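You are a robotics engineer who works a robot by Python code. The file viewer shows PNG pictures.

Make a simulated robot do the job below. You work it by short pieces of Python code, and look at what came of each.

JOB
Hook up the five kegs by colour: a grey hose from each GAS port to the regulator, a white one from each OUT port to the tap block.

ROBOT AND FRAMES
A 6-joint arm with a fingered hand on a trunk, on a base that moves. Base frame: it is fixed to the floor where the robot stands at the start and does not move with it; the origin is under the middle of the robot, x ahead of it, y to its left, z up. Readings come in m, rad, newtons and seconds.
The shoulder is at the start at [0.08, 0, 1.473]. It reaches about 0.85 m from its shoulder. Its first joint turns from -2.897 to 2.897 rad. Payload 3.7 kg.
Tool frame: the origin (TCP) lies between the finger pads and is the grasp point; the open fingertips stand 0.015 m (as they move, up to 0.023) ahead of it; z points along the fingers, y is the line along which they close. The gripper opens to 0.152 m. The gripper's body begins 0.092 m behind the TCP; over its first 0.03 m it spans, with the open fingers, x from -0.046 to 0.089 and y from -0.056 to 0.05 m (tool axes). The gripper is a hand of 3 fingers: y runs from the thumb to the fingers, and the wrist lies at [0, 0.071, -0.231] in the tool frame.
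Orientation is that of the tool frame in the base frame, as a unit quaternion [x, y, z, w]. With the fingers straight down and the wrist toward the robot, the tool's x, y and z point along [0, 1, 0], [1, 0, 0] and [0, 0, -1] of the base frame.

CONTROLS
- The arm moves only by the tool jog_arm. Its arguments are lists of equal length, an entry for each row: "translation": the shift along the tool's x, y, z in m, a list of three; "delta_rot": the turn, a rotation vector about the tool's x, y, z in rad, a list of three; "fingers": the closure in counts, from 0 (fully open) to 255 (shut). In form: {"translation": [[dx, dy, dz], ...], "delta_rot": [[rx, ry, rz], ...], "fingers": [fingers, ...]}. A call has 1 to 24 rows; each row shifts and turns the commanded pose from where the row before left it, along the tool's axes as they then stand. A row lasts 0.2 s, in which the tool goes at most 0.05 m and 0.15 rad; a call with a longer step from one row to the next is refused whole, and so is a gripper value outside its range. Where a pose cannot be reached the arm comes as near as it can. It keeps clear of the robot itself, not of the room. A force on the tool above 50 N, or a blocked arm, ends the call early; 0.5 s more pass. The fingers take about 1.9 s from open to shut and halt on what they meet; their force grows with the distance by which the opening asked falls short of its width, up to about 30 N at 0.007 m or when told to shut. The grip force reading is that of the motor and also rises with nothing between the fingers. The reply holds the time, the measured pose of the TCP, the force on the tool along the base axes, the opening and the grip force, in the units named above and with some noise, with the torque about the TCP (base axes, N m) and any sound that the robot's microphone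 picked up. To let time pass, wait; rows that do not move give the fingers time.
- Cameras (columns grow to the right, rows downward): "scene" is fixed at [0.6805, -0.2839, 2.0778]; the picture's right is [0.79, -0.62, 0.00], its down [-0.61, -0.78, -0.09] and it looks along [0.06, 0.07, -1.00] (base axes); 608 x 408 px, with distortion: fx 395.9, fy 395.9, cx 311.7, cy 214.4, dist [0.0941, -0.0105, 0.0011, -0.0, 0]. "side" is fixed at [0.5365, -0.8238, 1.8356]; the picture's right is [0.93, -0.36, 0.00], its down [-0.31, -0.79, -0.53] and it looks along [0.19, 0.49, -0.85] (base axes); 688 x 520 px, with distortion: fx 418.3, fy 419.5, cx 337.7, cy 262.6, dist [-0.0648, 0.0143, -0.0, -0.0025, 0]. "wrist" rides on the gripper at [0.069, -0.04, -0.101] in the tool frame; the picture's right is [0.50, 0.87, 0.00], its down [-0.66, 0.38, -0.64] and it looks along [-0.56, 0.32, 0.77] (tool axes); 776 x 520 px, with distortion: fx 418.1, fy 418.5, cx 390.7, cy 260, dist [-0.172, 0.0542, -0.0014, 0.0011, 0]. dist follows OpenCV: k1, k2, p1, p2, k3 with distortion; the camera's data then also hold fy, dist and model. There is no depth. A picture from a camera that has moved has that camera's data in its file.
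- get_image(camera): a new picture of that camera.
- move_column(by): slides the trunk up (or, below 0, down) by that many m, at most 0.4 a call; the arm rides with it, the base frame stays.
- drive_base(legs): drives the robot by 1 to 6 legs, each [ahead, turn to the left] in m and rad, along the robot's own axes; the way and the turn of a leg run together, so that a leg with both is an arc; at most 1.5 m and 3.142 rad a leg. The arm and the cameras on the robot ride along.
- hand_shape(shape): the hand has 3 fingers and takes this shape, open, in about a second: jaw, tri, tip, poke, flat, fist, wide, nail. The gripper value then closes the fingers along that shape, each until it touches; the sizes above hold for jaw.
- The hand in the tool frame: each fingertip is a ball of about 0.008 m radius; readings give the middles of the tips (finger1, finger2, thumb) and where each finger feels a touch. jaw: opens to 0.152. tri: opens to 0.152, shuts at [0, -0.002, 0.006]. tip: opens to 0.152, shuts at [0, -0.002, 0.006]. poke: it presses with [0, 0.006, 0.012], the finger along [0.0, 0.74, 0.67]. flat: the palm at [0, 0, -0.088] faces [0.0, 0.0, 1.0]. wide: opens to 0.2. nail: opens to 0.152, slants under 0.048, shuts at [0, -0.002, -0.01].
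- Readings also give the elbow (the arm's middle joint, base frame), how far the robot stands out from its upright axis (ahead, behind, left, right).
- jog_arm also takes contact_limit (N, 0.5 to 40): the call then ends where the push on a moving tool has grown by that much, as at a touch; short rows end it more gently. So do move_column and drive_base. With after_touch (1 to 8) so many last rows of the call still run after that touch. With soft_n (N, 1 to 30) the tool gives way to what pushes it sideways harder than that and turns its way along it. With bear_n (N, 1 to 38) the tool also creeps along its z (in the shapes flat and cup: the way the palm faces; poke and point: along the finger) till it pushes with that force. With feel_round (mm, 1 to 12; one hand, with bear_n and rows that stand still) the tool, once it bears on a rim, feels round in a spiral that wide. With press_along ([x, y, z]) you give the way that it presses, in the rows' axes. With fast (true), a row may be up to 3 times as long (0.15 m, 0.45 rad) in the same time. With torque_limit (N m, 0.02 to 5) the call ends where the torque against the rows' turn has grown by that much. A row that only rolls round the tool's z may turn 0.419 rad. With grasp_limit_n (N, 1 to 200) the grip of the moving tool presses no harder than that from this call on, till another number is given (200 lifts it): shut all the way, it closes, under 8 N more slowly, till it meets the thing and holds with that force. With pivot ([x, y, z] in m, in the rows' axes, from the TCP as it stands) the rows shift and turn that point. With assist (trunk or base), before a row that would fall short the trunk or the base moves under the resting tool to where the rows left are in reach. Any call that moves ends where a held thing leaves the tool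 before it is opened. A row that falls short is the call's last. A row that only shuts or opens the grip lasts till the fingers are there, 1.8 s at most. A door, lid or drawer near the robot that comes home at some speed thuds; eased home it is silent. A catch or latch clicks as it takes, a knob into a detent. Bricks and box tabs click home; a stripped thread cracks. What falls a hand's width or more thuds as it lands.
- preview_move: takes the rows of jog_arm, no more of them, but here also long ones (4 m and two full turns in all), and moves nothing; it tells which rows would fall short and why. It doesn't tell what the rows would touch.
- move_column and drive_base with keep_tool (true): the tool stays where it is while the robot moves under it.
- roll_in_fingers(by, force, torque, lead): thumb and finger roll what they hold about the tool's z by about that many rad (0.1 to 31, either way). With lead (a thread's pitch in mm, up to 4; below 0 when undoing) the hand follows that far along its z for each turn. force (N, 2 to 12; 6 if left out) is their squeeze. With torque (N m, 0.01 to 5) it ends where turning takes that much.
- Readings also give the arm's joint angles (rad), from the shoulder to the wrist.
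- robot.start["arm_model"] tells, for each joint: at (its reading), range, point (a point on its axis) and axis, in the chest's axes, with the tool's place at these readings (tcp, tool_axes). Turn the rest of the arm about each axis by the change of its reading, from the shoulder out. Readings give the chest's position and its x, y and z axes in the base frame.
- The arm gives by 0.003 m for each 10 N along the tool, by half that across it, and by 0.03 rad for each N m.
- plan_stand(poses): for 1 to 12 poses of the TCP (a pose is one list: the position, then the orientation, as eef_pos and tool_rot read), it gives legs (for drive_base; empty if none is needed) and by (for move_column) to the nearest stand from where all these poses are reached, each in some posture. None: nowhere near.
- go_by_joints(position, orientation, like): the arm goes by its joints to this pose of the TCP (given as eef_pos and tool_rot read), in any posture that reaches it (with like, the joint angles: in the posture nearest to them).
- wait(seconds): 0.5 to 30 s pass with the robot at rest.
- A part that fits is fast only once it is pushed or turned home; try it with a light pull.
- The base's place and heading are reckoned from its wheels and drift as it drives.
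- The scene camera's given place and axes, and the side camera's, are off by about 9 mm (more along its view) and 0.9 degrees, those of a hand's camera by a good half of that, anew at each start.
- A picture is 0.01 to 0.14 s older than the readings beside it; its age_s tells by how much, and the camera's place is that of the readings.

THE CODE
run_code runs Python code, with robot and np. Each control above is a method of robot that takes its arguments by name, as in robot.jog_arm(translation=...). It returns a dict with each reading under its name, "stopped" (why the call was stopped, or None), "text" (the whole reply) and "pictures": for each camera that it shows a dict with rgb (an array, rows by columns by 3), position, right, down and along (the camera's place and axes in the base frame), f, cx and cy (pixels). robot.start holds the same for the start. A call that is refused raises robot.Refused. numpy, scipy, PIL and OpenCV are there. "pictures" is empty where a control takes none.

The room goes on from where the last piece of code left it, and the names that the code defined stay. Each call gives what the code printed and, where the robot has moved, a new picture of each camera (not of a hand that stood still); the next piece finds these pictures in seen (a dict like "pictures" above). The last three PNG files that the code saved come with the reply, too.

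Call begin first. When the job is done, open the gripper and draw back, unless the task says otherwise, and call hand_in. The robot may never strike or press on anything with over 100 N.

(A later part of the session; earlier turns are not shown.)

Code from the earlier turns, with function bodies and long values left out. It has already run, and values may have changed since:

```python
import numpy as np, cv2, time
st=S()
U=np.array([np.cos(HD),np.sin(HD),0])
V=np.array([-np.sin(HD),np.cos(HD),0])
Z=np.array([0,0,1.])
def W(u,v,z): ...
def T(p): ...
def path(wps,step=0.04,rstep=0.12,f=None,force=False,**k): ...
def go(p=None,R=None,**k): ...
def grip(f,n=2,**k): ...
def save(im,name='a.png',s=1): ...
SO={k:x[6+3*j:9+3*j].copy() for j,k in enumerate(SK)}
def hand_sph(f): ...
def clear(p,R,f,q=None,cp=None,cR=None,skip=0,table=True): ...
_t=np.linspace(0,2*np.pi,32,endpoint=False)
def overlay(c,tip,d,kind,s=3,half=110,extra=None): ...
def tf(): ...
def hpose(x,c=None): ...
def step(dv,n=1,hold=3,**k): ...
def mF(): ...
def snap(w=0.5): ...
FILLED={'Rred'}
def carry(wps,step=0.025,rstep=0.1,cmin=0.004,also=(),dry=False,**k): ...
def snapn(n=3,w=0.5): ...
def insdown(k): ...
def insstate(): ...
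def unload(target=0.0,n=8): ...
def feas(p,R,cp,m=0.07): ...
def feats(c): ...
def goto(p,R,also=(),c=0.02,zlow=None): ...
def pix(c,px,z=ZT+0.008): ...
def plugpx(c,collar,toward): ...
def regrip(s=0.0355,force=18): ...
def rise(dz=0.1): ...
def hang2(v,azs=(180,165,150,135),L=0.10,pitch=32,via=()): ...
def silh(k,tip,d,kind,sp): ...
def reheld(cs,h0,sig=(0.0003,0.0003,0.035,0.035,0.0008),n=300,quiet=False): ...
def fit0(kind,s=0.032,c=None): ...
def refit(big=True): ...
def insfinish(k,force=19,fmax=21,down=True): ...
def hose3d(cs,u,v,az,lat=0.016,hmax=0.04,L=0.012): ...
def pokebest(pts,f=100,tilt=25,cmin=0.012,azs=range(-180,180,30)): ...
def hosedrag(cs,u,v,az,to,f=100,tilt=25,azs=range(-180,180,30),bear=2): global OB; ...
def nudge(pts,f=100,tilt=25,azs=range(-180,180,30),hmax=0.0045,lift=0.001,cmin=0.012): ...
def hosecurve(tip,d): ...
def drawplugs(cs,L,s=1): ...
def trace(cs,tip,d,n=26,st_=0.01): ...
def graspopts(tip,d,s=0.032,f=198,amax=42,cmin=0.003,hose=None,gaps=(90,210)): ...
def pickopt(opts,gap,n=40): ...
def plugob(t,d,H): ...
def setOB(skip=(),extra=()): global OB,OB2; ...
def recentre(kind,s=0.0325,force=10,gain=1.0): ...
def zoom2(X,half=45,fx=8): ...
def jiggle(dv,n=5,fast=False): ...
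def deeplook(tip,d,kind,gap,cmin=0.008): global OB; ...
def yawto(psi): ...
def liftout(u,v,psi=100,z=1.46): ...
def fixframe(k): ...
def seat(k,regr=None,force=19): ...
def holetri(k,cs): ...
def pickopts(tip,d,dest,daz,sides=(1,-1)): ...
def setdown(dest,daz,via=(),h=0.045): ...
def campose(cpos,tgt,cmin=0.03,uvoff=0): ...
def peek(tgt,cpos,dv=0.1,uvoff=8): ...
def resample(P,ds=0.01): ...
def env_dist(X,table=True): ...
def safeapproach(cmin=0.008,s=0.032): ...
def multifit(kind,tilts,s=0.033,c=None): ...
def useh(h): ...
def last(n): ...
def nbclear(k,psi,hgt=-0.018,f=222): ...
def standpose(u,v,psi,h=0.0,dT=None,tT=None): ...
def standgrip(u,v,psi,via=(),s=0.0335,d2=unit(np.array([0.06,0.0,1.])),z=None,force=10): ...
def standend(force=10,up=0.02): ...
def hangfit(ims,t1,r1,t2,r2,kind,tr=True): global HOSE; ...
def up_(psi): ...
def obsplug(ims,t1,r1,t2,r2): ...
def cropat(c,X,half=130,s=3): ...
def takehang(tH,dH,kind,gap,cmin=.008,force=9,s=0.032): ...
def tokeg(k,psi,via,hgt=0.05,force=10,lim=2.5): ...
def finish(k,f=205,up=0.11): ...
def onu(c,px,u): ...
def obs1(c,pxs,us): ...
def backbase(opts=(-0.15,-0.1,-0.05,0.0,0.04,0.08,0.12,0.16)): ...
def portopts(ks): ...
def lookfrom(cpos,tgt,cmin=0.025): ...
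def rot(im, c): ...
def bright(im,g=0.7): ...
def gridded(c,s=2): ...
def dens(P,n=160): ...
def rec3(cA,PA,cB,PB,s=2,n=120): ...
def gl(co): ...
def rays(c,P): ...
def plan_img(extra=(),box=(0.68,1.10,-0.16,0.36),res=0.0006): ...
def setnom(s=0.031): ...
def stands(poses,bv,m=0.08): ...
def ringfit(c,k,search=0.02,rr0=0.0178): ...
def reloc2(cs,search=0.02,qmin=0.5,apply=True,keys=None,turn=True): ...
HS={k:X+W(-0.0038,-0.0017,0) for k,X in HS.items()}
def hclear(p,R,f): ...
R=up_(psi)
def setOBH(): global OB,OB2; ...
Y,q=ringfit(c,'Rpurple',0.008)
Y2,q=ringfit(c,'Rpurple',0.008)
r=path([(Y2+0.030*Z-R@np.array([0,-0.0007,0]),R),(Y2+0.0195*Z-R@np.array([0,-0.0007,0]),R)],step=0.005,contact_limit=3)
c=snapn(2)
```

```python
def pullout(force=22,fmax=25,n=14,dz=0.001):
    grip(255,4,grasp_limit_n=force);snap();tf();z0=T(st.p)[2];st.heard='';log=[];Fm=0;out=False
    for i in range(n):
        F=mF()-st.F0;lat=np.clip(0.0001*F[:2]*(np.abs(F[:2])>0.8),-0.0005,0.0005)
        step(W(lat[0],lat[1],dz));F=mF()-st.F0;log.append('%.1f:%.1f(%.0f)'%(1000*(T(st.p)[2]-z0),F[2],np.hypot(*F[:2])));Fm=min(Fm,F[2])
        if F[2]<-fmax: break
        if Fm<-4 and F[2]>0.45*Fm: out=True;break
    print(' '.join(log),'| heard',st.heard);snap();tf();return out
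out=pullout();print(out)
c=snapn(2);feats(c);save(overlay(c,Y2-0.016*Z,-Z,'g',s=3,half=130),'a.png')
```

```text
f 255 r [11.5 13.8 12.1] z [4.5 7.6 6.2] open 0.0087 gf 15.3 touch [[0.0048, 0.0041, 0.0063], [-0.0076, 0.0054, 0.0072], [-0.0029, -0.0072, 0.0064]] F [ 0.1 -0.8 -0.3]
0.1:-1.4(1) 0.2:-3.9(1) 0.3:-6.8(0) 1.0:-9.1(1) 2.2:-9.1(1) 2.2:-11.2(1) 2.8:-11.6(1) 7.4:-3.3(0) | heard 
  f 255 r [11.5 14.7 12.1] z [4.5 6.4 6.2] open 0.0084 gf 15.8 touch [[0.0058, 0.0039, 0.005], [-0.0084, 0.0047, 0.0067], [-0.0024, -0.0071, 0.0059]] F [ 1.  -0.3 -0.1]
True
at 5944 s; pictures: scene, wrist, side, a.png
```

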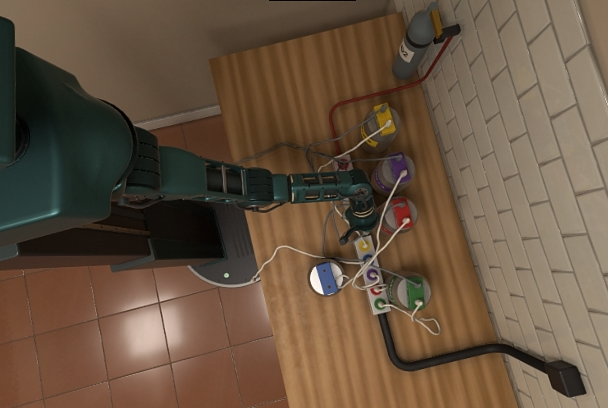

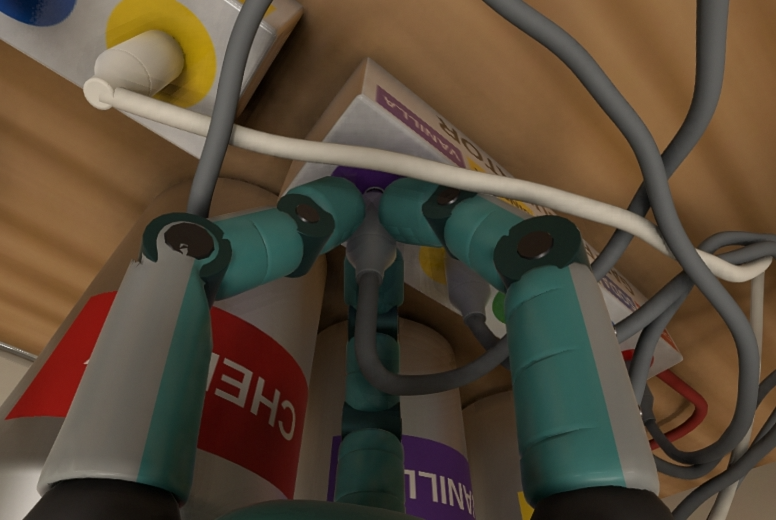

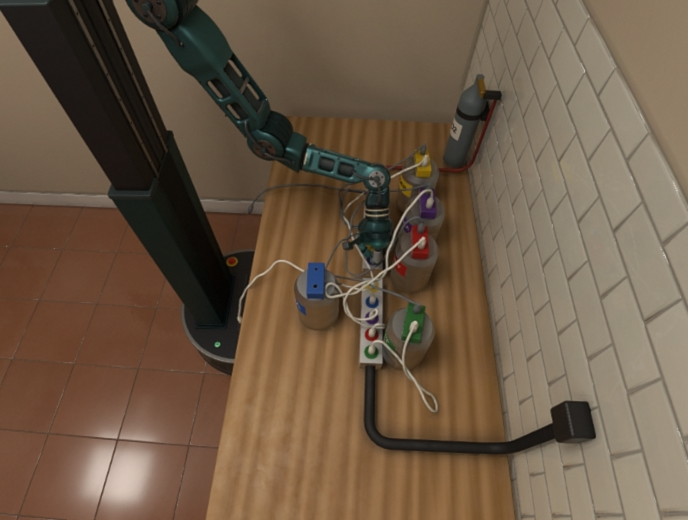

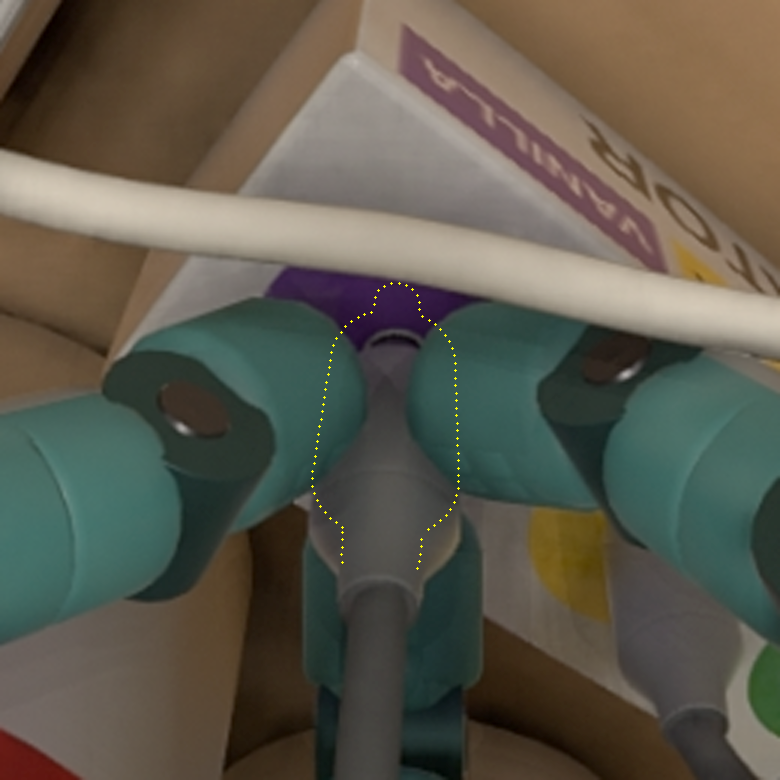

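```python
FILLED.discard('Rpurple')
grip(255,4,grasp_limit_n=9.5);snap();tf()
r=go(st.p+0.035*Z,step=0.005,contact_limit=4);print(r['stopped'])
def newheld(kind,s=0.032):
    c=snapn();tips=c['tips'];A=2*(tips[1:,:2]-tips[0,:2]);b=(tips[1:,:2]**2).sum(1)-(tips[0,:2]**2).sum();m=np.linalg.solve(A,b)
    x0=np.array([m[0],m[1],0,0,s]);t,dd=hpose(x0)
    h=reheld([c],dict(x=x0,tip=t,d=dd,kind=kind),sig=(0.0005,0.0005,0.08,0.08,0.0017),n=700,quiet=True);h=reheld([c],h);return c
c=newheld('g');tf();print(st.dT,st.tT)
feats(c);save(overlay(c,c['p']+c['R']@st.tT,c['R']@st.dT,'g',s=3,half=110),'a.png')
```

```text
f 255 r [13.  14.7 12.8] z [5.9 6.4 7. ] open 0.0077 gf 6.6 touch [[0.005, 0.0037, 0.0061], [-0.0084, 0.0048, 0.0076], [-0.0028, -0.0065, 0.007]] F [ 0.4 -0.1  1.4]
  >> heard: pop
None
reheld: sc 58.7 rms 0.58 n 107 pin 19 centre -0.9 0.4 tilt 2.0 0.0 s 31.1 moved [-0.   0.1 -0. ]
  f 255 r [13.  14.7 12.8] z [5.9 6.4 7. ] open 0.0074 gf 6.5 touch [[0.0054, 0.0046, 0.0057], [-0.0078, 0.0051, 0.0071], [-0.0023, -0.007, 0.0064]] F [-0.5  0.  -0.8]
[0.0353 0.0006 0.9994] [0.0002 0.0004 0.0361]
at 5948 s; pictures: scene, wrist, side, a.png
```

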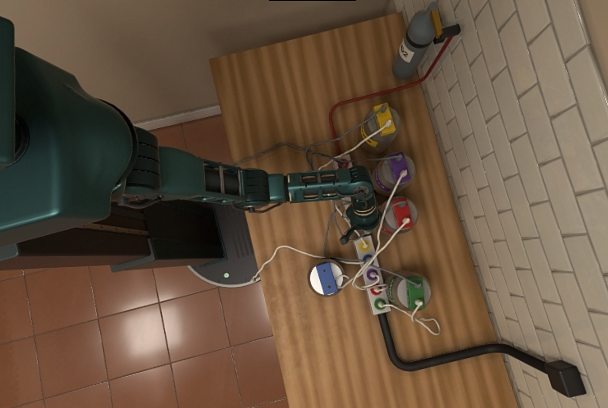

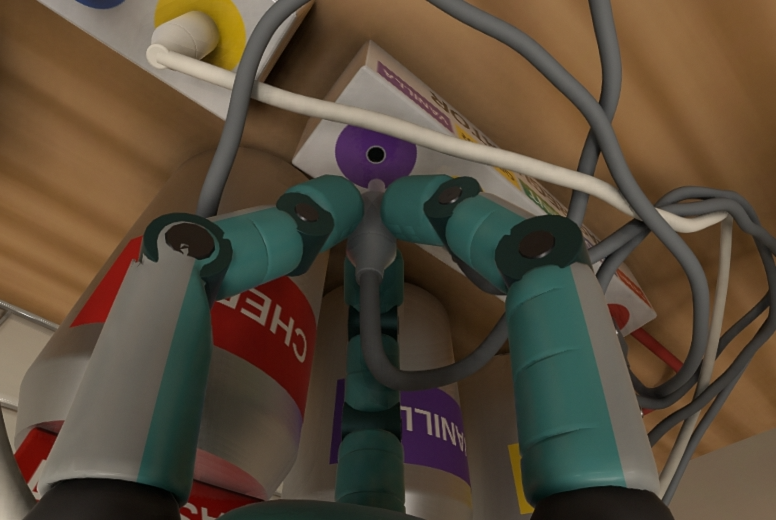

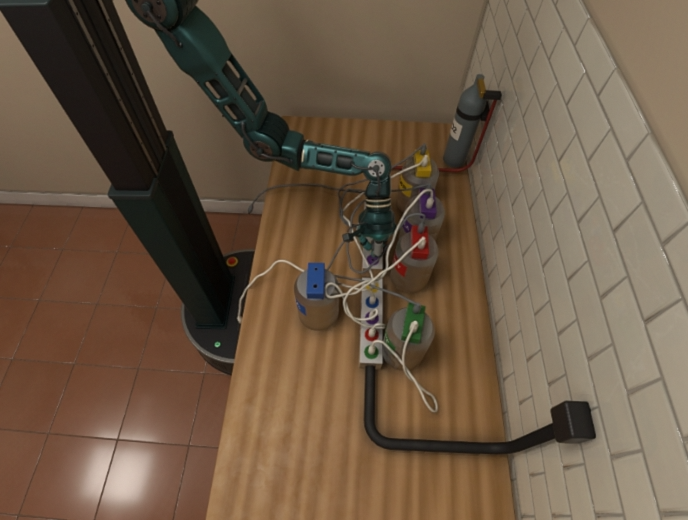

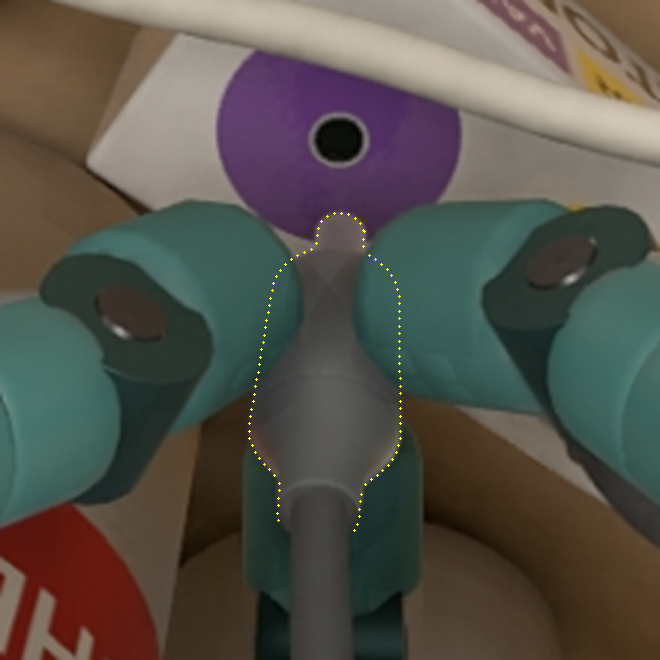

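```python
grip(255,3,grasp_limit_n=11);snap();tf()
Fa=mF()
ok=carry([(W(0.89,0.13,0.935),up_(98)),(W(0.865,0.145,0.97),up_(98)),(W(0.81,0.13,1.0),up_(90)),(W(0.775,0.08,1.03),up_(80))],step=0.015,contact_limit=2.5)
c=snap(1.0);print(ok,T(st.p),T(st.cp),mF()-Fa);h=refit()
save(cropat(robot.get_image(camera='side')['pictures']['side'],W(0.85,0.05,0.92),half=100,s=4),'a.png')
```

```text
f 255 r [13.  14.7 11.8] z [5.9 6.4 7.4] open 0.0078 gf 8.1 touch [[0.0044, 0.0041, 0.0059], [-0.0086, 0.0055, 0.0074], [-0.0022, -0.0071, 0.0069]] F [-0.7  0.2 -0.5]
  stand -> [0.401 0.24  1.47 ]
True [0.7756 0.0781 1.0297] [0.4012 0.2396 1.4704] [ 0.6485 -0.4222  0.06  ]
reheld: sc 55.5 rms 0.49 n 109 pin 22 centre -1.2 0.7 tilt 2.2 -1.9 s 31.3 moved [-0.  0. -0.]
at 5961 s; pictures: scene, wrist, side, a.png
```

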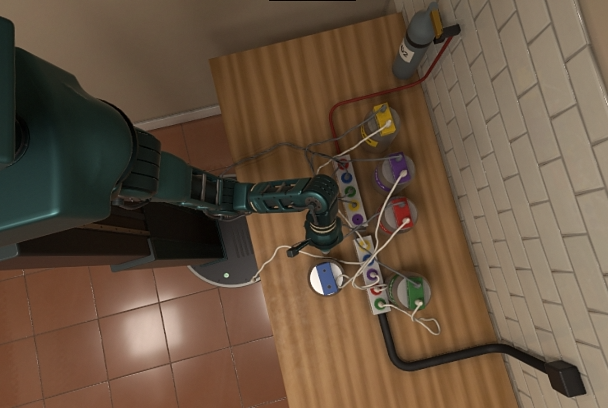

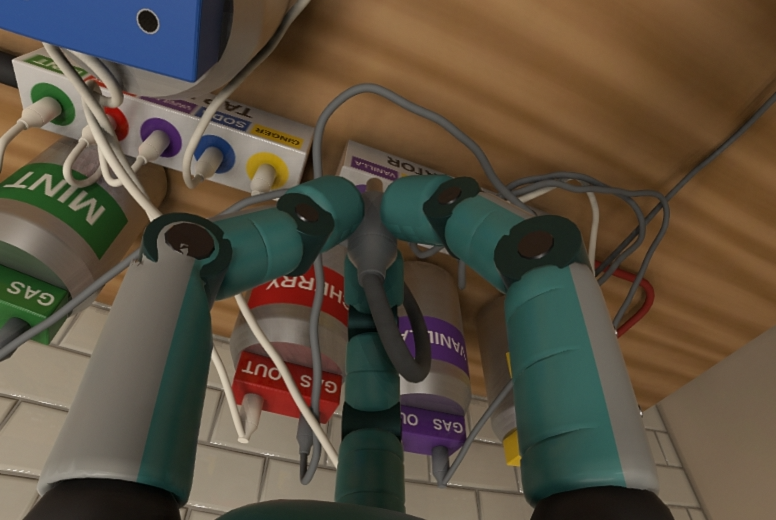

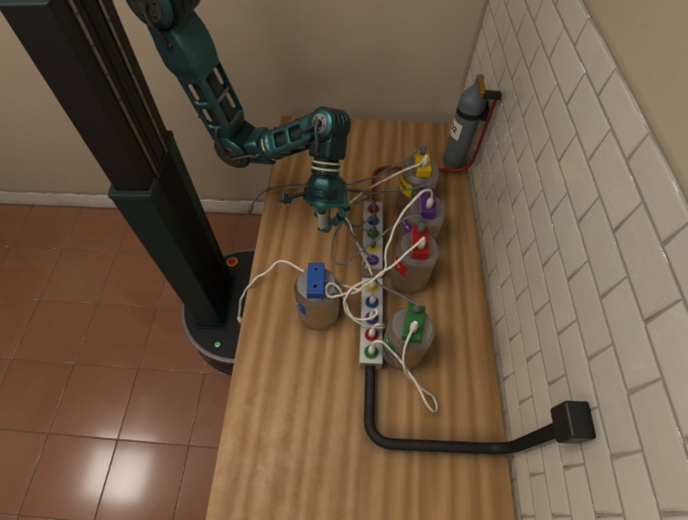

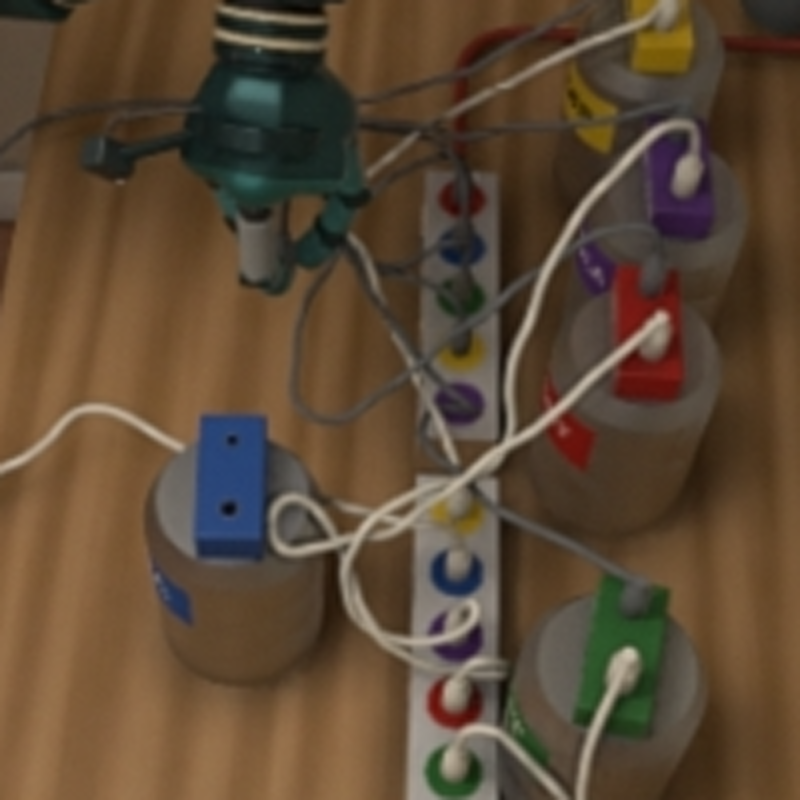

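```python
psi=70
im=tokeg('B1',psi,[(W(0.76,0.03,1.045),up_(75))],hgt=0.035,force=11)
save(im,'a.png')
save(cropat(robot.get_image(camera='side')['pictures']['side'],W(0.85,0.05,0.92),half=100,s=4),'b.png')
```

```text
stand -> [0.204 0.235 1.473]
carried True pull [0.  0.3 0.4] [ 0.753 -0.022  1.048]
  f 255 r [13.  15.1 11.8] z [5.9 8.3 5.6] open 0.0075 gf 7.6 touch [[0.0056, 0.0042, 0.0056], [-0.0074, 0.005, 0.0073], [-0.0021, -0.0066, 0.0073]] F [ 0.4  0.1 -0.5]
reheld: sc 59.4 rms 0.56 n 105 pin 15 centre -1.1 1.0 tilt 4.0 -5.3 s 31.0 moved [-0. -0. -0.]
reheld: sc 58.2 rms 0.53 n 111 pin 18 centre -1.4 1.1 tilt 4.0 -5.9 s 31.4 moved [-0.2 -0.3  0.4]
hole q 0.72 off nominal [1.8 1.4 0. ] tip-hole [-1.1 -2.  28. ]
reheld: sc 57.3 rms 0.55 n 113 pin 25 centre -1.7 1.2 tilt 4.2 -6.0 s 32.0 moved [-0.1 -0.   0.6]
hole q 0.71 off nominal [1.1 1.7 0. ] tip-hole [ 0.5 -0.2 15.6]
at 5986 s; pictures: scene, wrist, side, a.png, b.png
```

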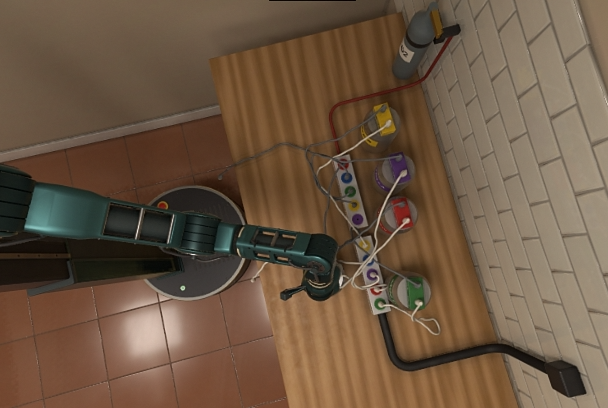

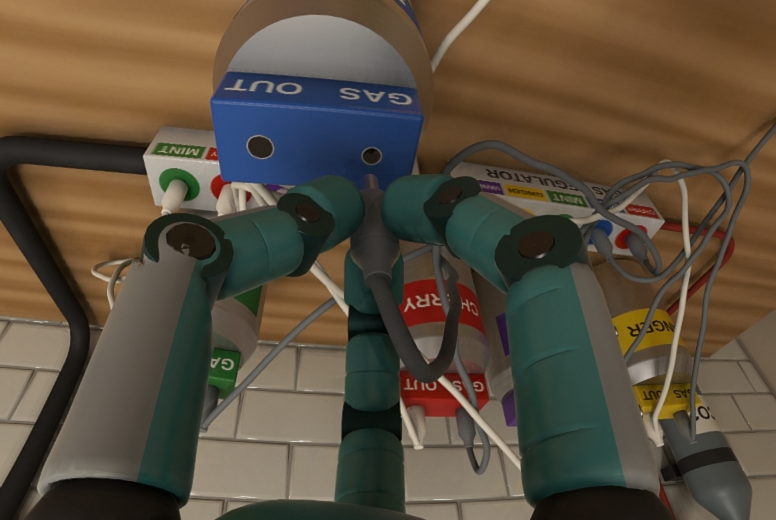

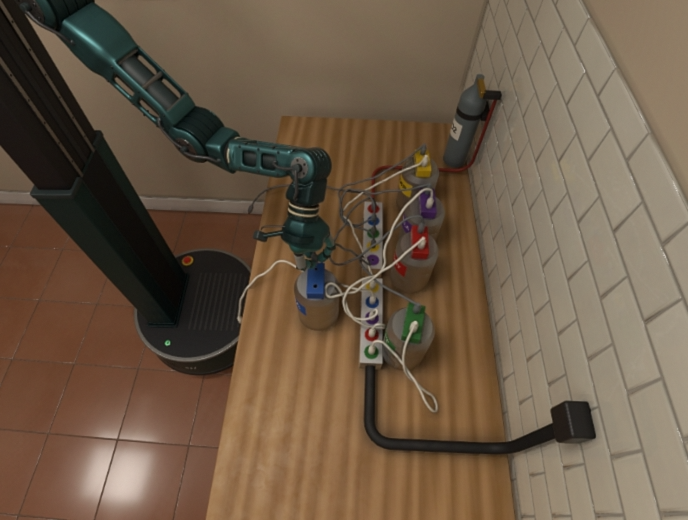

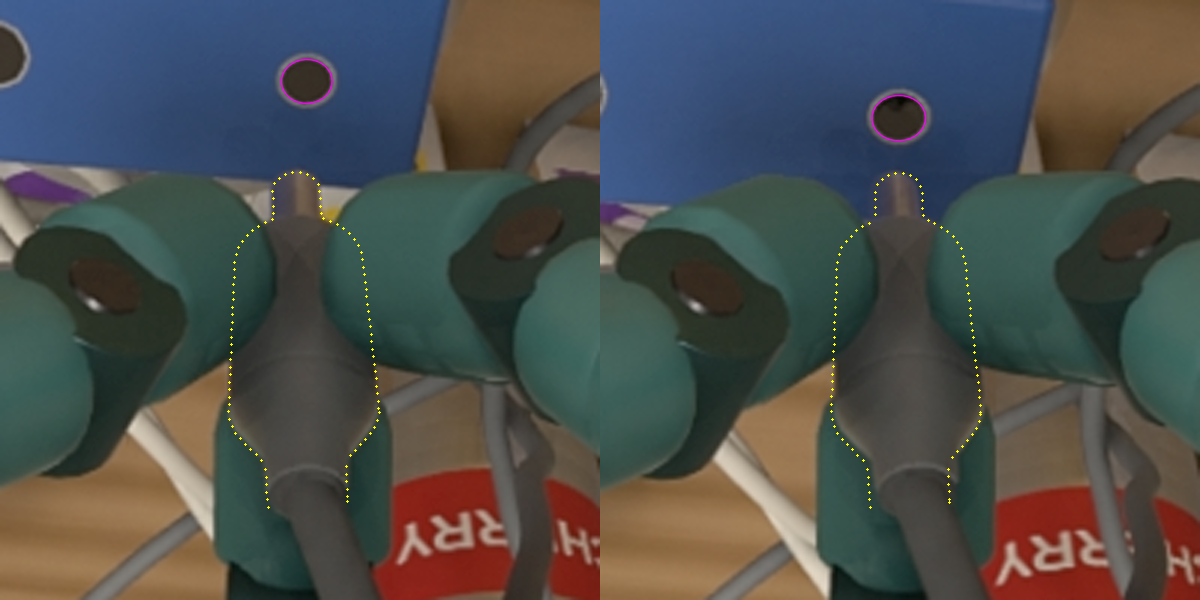

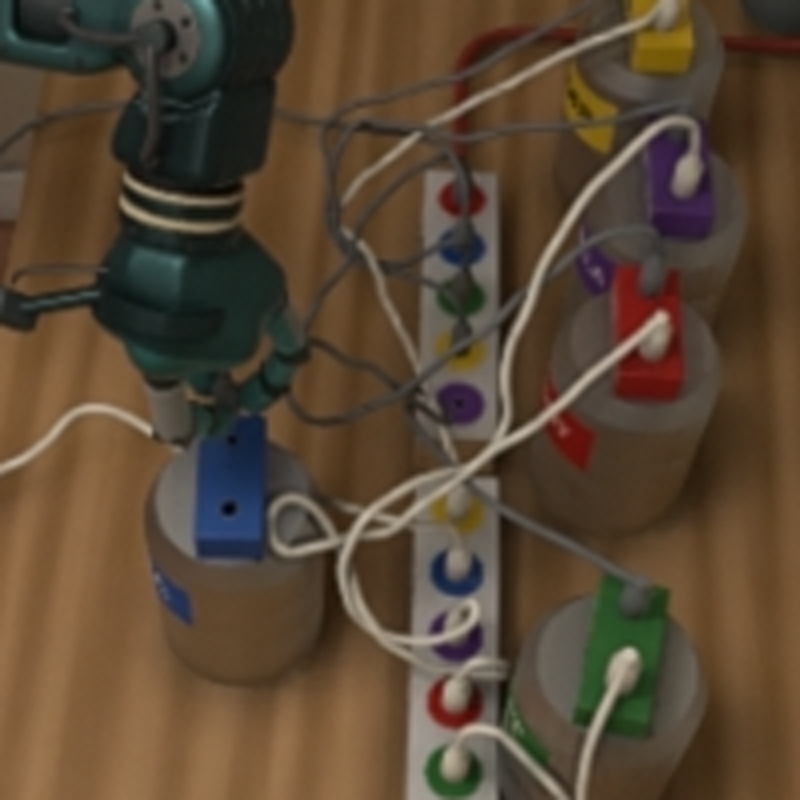

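```python
d=insdown('B1');print(d)
if d>2.2:
    st.heard='';log=[]
    for i in range(10):
        F=mF()-st.F0;lat=np.clip(0.0001*F[:2]*(np.abs(F[:2])>0.8),-0.0006,0.0006)
        step(W(lat[0],lat[1],-0.0012));F=mF()-st.F0;e=T(st.p+st.R@st.tT-st.Y)*1000;log.append('%.1f:%.1f(%.0f)'%(-e[2],F[2],np.hypot(*F[:2])))
        if F[2]>3.2 or -e[2]>11.5: break
    print(' '.join(log),st.heard)
    c=snapn(2);insstate();feats(c);save(overlay(c,c['p']+c['R']@st.tT,c['R']@st.dT,'g',s=3,half=110),'a.png')
```

```text
left [-0.2  0.3 -0.5]
STOPPED: stopped in row 9: the force on the tool changed by as much as was asked; th
tip-hole [ 0.8 -0.3 -5.5] F [0.8 0.1 0.8] touch [[5.7, 4.9, 6.4], [-8.7, 5.2, 6.8], [-1.8, -7.6, 6.9]]
5.505847170178102
5.4:2.3(1) 6.9:3.6(1) 
tip-hole [-0.6 -0.1 -7.1] F [ 0.7 -0.4  3.4] touch [[5.2, 4.8, 5.6], [-7.8, 5.1, 7.0], [-0.8, -5.9, 7.4]]
at 5998 s; pictures: scene, wrist, side, a.png
```

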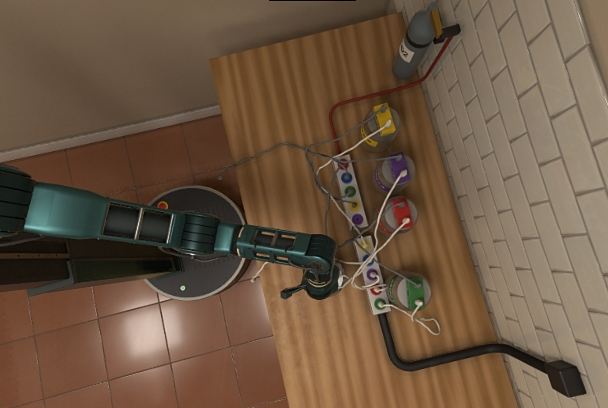

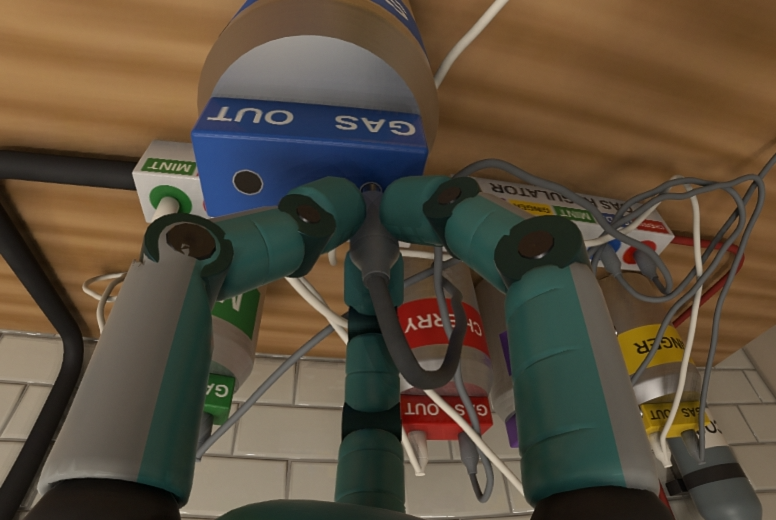

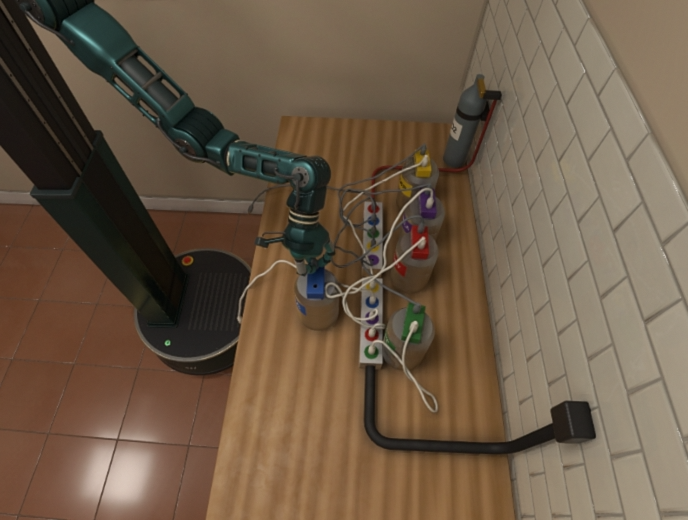

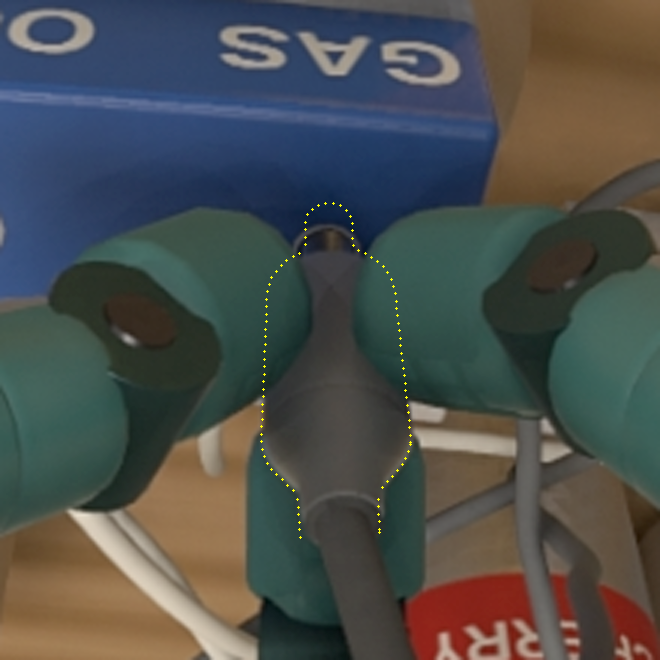

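```python
st.heard='';log=[]
for i in range(8):
    F=mF()-st.F0;lat=np.clip(0.0001*F[:2]*(np.abs(F[:2])>0.8),-0.0006,0.0006)
    step(W(lat[0],lat[1],-0.001));F=mF()-st.F0;e=T(st.p+st.R@st.tT-st.Y)*1000;log.append('%.1f:%.1f(%.0f)'%(-e[2],F[2],np.hypot(*F[:2])))
    if F[2]>5.5 or -e[2]>10.0: break
print(' '.join(log),st.heard)
unload(0,4);snap();fixframe('B1');PK=dict(p=st.p.copy(),R=st.R.copy(),tip=st.p+st.R@st.tT);print('parked tip',T(PK['tip']-SO['B1'])*1000)
grip(205,3,grasp_limit_n=200);c=snapn(2);feats(c);a=overlay(c,PK['tip'],-Z,'g',s=3,half=110)
r=go(st.p+0.05*Z,step=0.008,contact_limit=3);print(r['stopped'])
r=go(st.p+W(-0.01,-0.005,0.05),step=0.012,contact_limit=3);print(r['stopped'])
c=snapn(2);feats(c);save(np.hstack([a,overlay(c,PK['tip'],-Z,'g',s=3,half=110)]),'a.png')
```

```text
7.2:4.4(0) 8.6:3.9(1) 9.5:4.1(0) 9.8:3.7(0) 9.9:5.0(0) 10.2:6.0(1) 
  unload depth 9.5 F [ 0.2 -0.4 -1. ]
parked tip [  1.1478  -0.6188 -10.2539]
None
None
at 6019 s; pictures: scene, wrist, side, a.png
```

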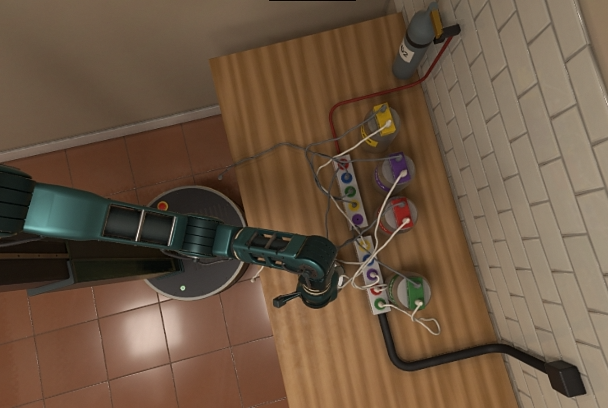

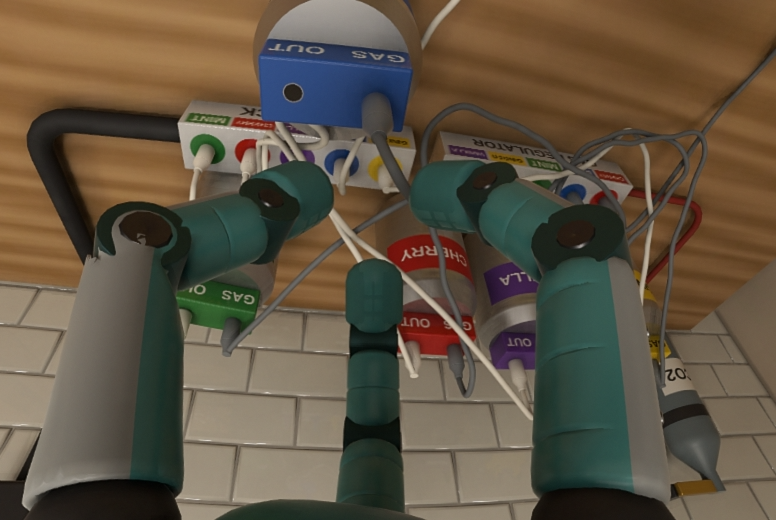

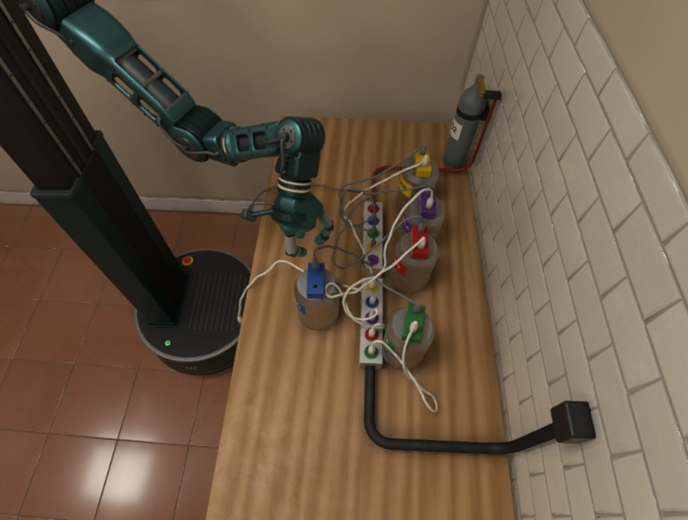

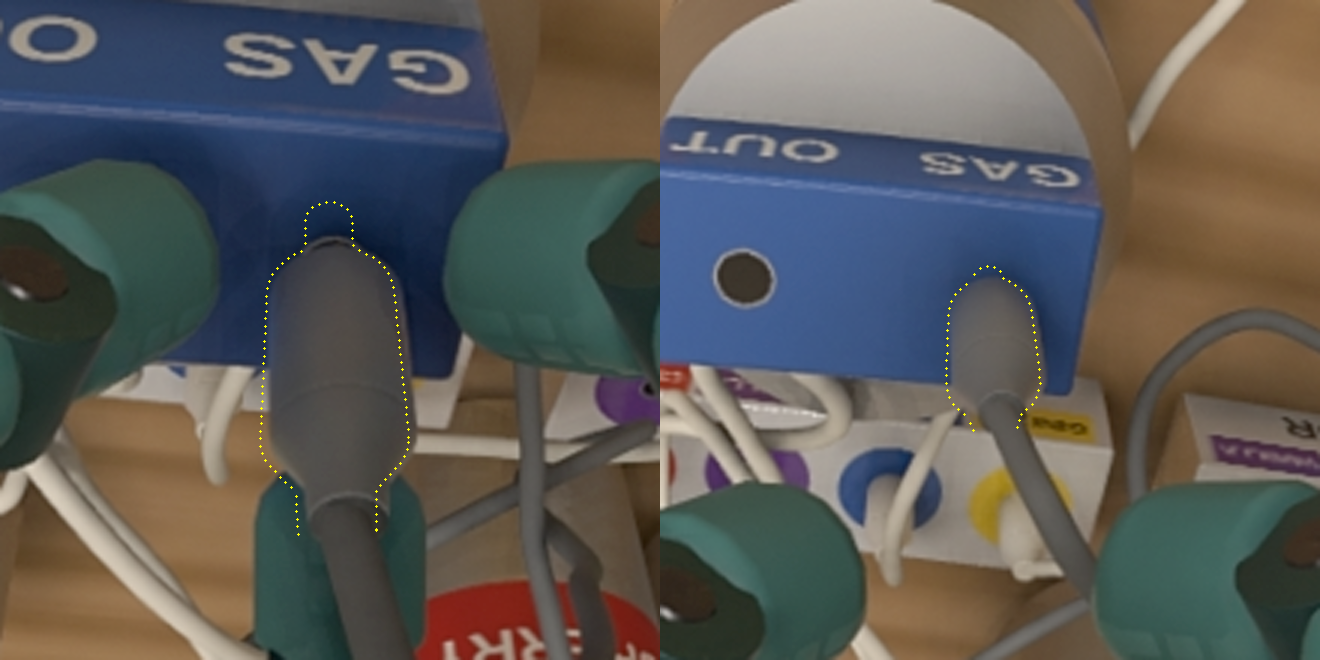

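```python
HS['Hp']=np.vstack([np.linspace(SO['B1']+0.04*Z,SO['B1']+0.09*Z+W(0.02,0.02,0),8),np.linspace(SO['B1']+0.09*Z+W(0.02,0.02,0),W(0.87,0.10,0.90),30),np.linspace(W(0.87,0.10,0.90),SO['G1']+0.04*Z,40)])
setOBH()
rise(0.05);print(T(st.p));grip(0,3)
tg=W(0.88,0.13,0.91)
w1=lookfrom(W(0.82,0.25,1.27),tg)
w2=lookfrom(W(0.68,0.13,1.26),tg)
reloc2([w1,w2],search=0.012)
save(gridded(w1),'a.png');save(gridded(w2),'b.png')
```

```text
[ 0.7403 -0.028   1.1426]
reloc n 4 of 4 shift [-2.3  0.9  0. ] turn 0.06 deg res 0.5
   [('Rgreen', [-0.0, 0.5]), ('Rpurple', [0.2, 0.4]), ('Rblue', [-0.1, -0.7]), ('Tgreen', [-0.1, -0.3])]
at 6029 s; pictures: scene, wrist, side, a.png, b.png
```

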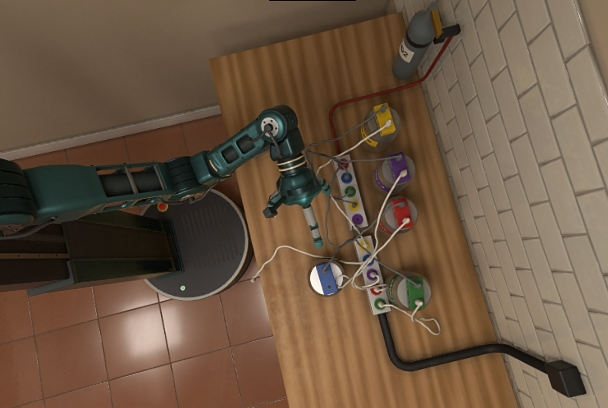

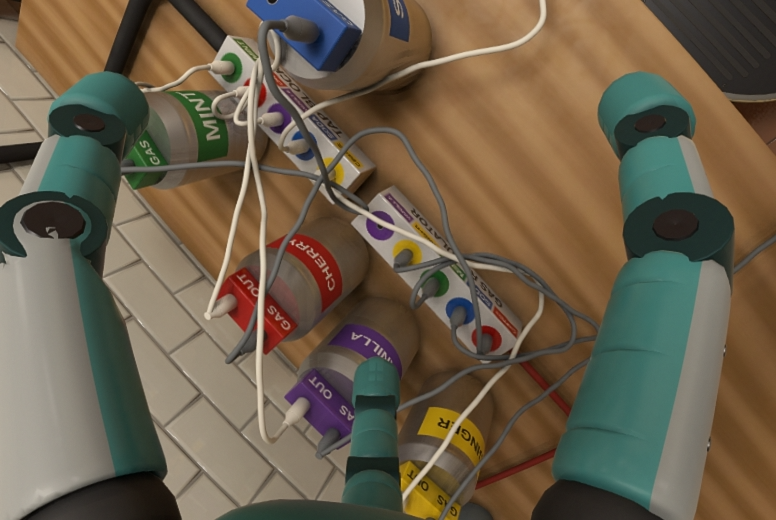

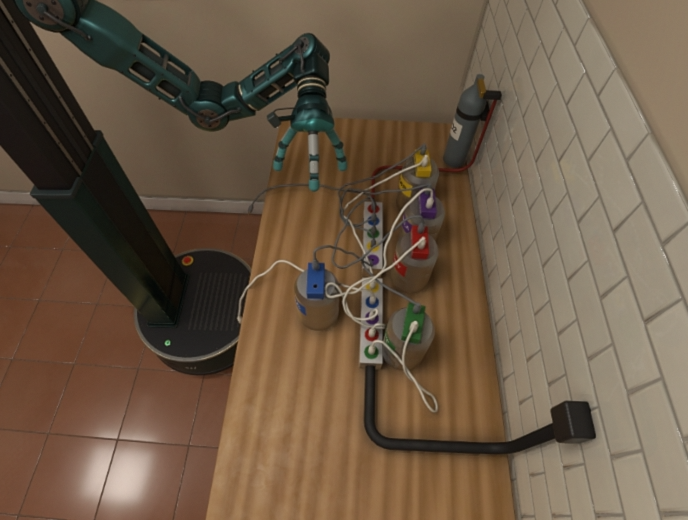

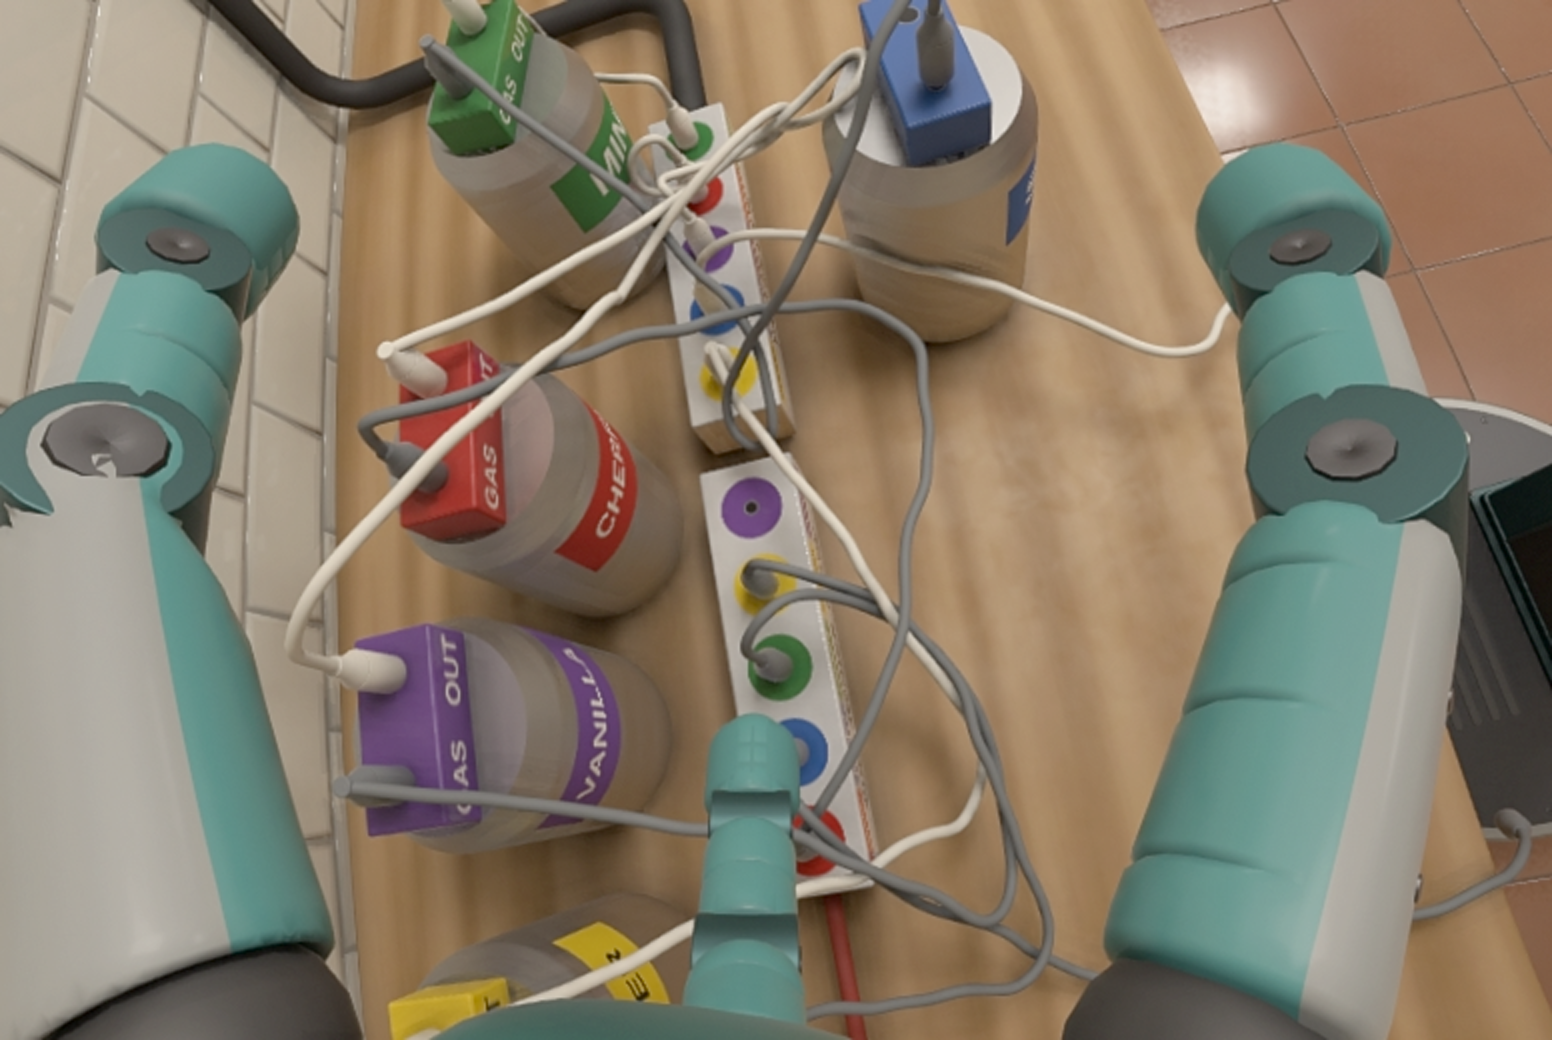

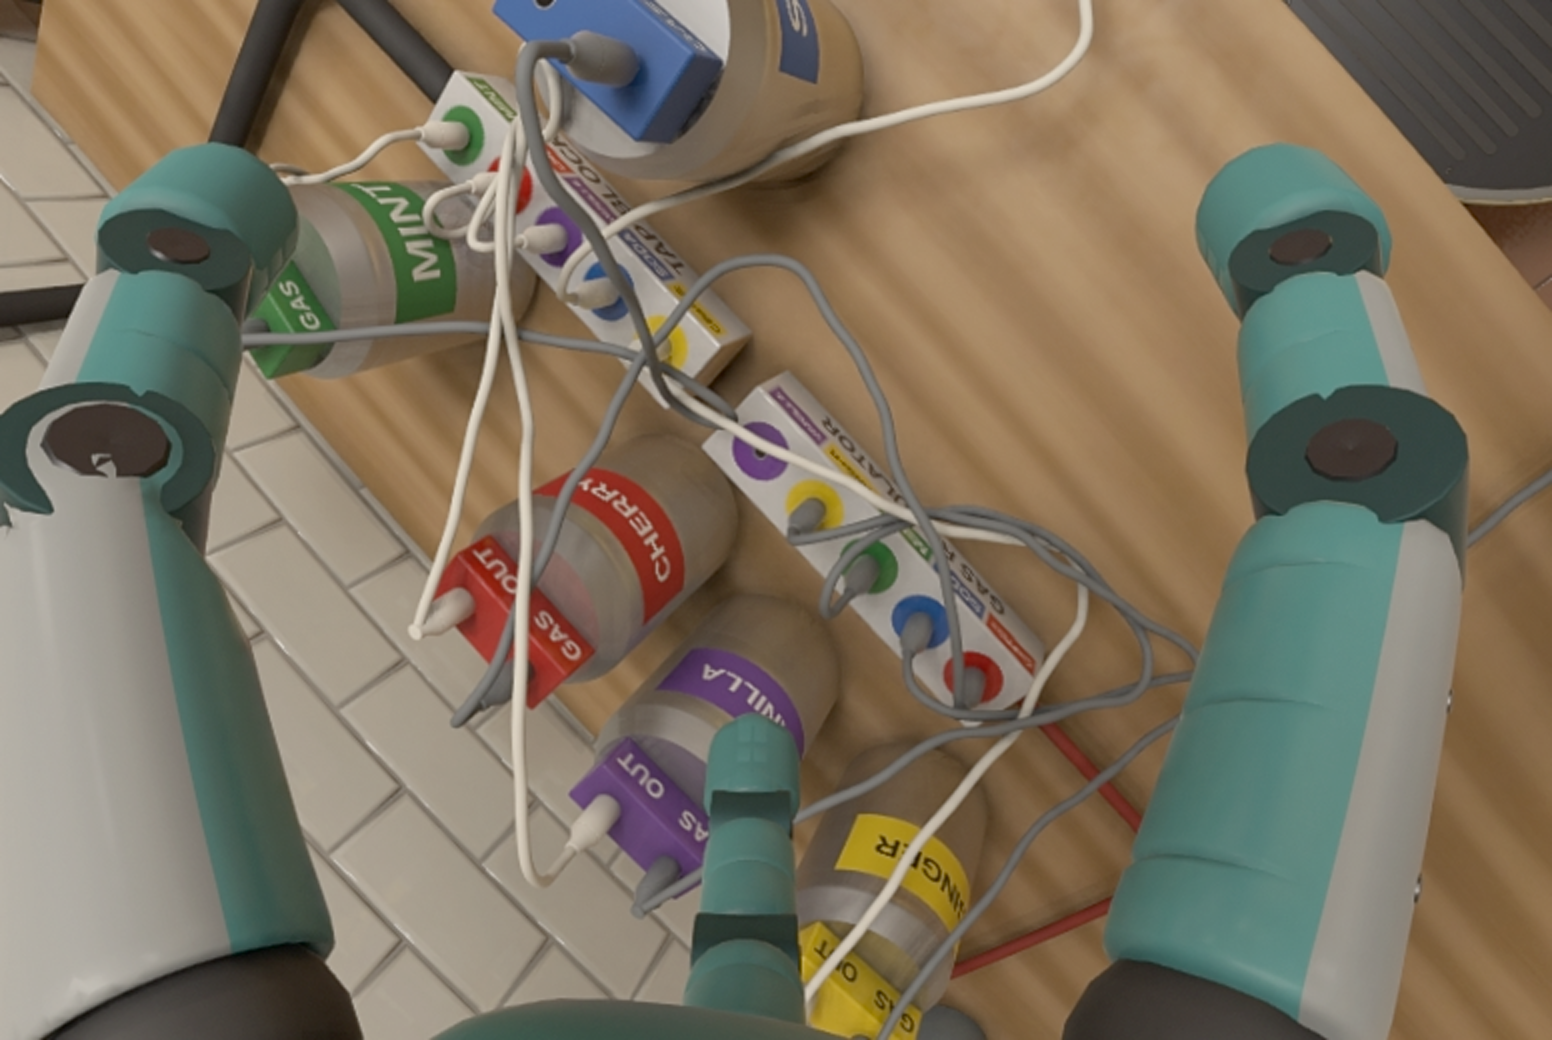

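```python
HS['G2']=rec3(w1,[(388,452),(365,425),(420,405),(500,382),(580,355),(680,328),(780,307),(850,305),(910,335),(925,400),(922,490),(906,570),(900,640),(860,740),(815,815)],w2,[(490,705),(458,722),(500,660),(535,570),(575,480),(630,375),(690,295),(760,260),(810,285),(855,355),(885,430),(915,505),(945,590),(958,700)])
HS['Hp']=rec3(w1,[(885,30),(860,130),(820,220),(775,305),(738,365),(728,415),(750,445),(770,425),(762,360),(720,295),(660,225),(580,160),(500,100),(430,45)],w2,[(528,60),(528,120),(560,190),(610,260),(645,340),(670,395),(720,422),(730,410),(690,385),(620,352),(520,332),(400,332),(250,340)])
HS['W4']=rec3(w1,[(712,350),(750,420),(800,485),(850,545),(900,625),(960,700),(982,770),(960,825),(890,858),(820,885),(690,930),(530,995)],w2,[(665,385),(720,420),(790,455),(860,490),(930,525),(1020,540),(1080,580),(1075,625),(1035,690),(1000,750),(920,845),(830,970)])
HS['Hg']=rec3(w1,[(762,660),(748,645),(765,610),(820,592),(880,605)],w2,[(848,590),(828,610),(828,580),(860,540),(905,520)])
HS['Hy']=rec3(w1,[(757,578),(752,566),(800,572),(880,598)],w2,[(800,525),(795,540),(840,530),(905,515)])
HS['P1s']=rec3(w1,[(345,788),(500,805),(700,830),(800,838),(870,880),(940,910),(990,920),(1012,880)],w2,[(640,910),(700,872),(800,818),(930,742),(1020,722),(1110,700),(1148,660),(1130,615)])
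setOBH()
psi=120;setnom(0.031);R=up_(psi);X=SO['Rgreen']
for f_ in (212,218):
  print(f_,nbclear('Rgreen',psi,-0.016,f_))
  for h_ in (0.19,0.16,0.13,0.10,0.08,0.06,0.04,0.02):
    p=X+h_*Z;print(h_,'env %.0f'%(1000*clear(p,R,f_)[0]),clear(p,R,f_)[1],hclear(p,R,f_),feas(p,R,W(0.40,0.235,1.473)) is not None)
H=hand_sph(218);save(plan_img([(X+0.02*Z+R@h_[:3],h_[3]) for h_ in H]),'a.png')
```

```text
len 0.553 err 0.7
len 0.577 err 1.4
len 0.535 err 1.2
len 0.111 err 0.5
len 0.100 err 0.4
len 0.354 err 0.7
212 [(np.float64(4.9), 'Rgreen'), (np.float64(5.4), 'Rblue')]
0.19 env 91 headR {} True
0.16 env 76 headR {} True
0.13 env 62 headR {} True
0.1 env 56 kegP {'Hg': (15, 14)} True
0.08 env 47 kegR {'G2': (19, 2), 'Hg': (3, 14)} True
0.06 env 41 kegR {'G2': (9, 3), 'Hg': (5, 14), 'Hy': (16, 15), 'P1s': (16, 10)} True
0.04 env 24 block {'G2': (3, 3), 'W4': (12, 2), 'Hg': (6, 14), 'Hy': (11, 15), 'P1s': (14, 10)} True
0.02 env 4 block {'G2': (6, 4), 'W4': (1, 3), 'Hg': (2, 3), 'Hy': (4, 3), 'P1s': (17, 11)} True
218 [(np.float64(3.1), 'Rgreen'), (np.float64(5.9), 'Rblue')]
0.19 env 92 headR {} True
0.16 env 77 headR {} True
0.13 env 62 headR {} True
0.1 env 57 kegP {'Hg': (14, 14)} True
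0.08 env 48 kegR {'G2': (19, 2), 'Hg': (2, 14)} True
0.06 env 42 kegR {'G2': (9, 3), 'Hg': (3, 14), 'Hy': (16, 15), 'P1s': (17, 10)} True
0.04 env 24 block {'G2': (4, 3), 'W4': (13, 2), 'Hg': (4, 14), 'Hy': (12, 15), 'P1s': (14, 10)} True
0.02 env 4 block {'G2': (7, 4), 'W4': (2, 3), 'Hg': (2, 3), 'Hy': (4, 3), 'P1s': (17, 11)} True
at 6029 s; pictures: a.png
```

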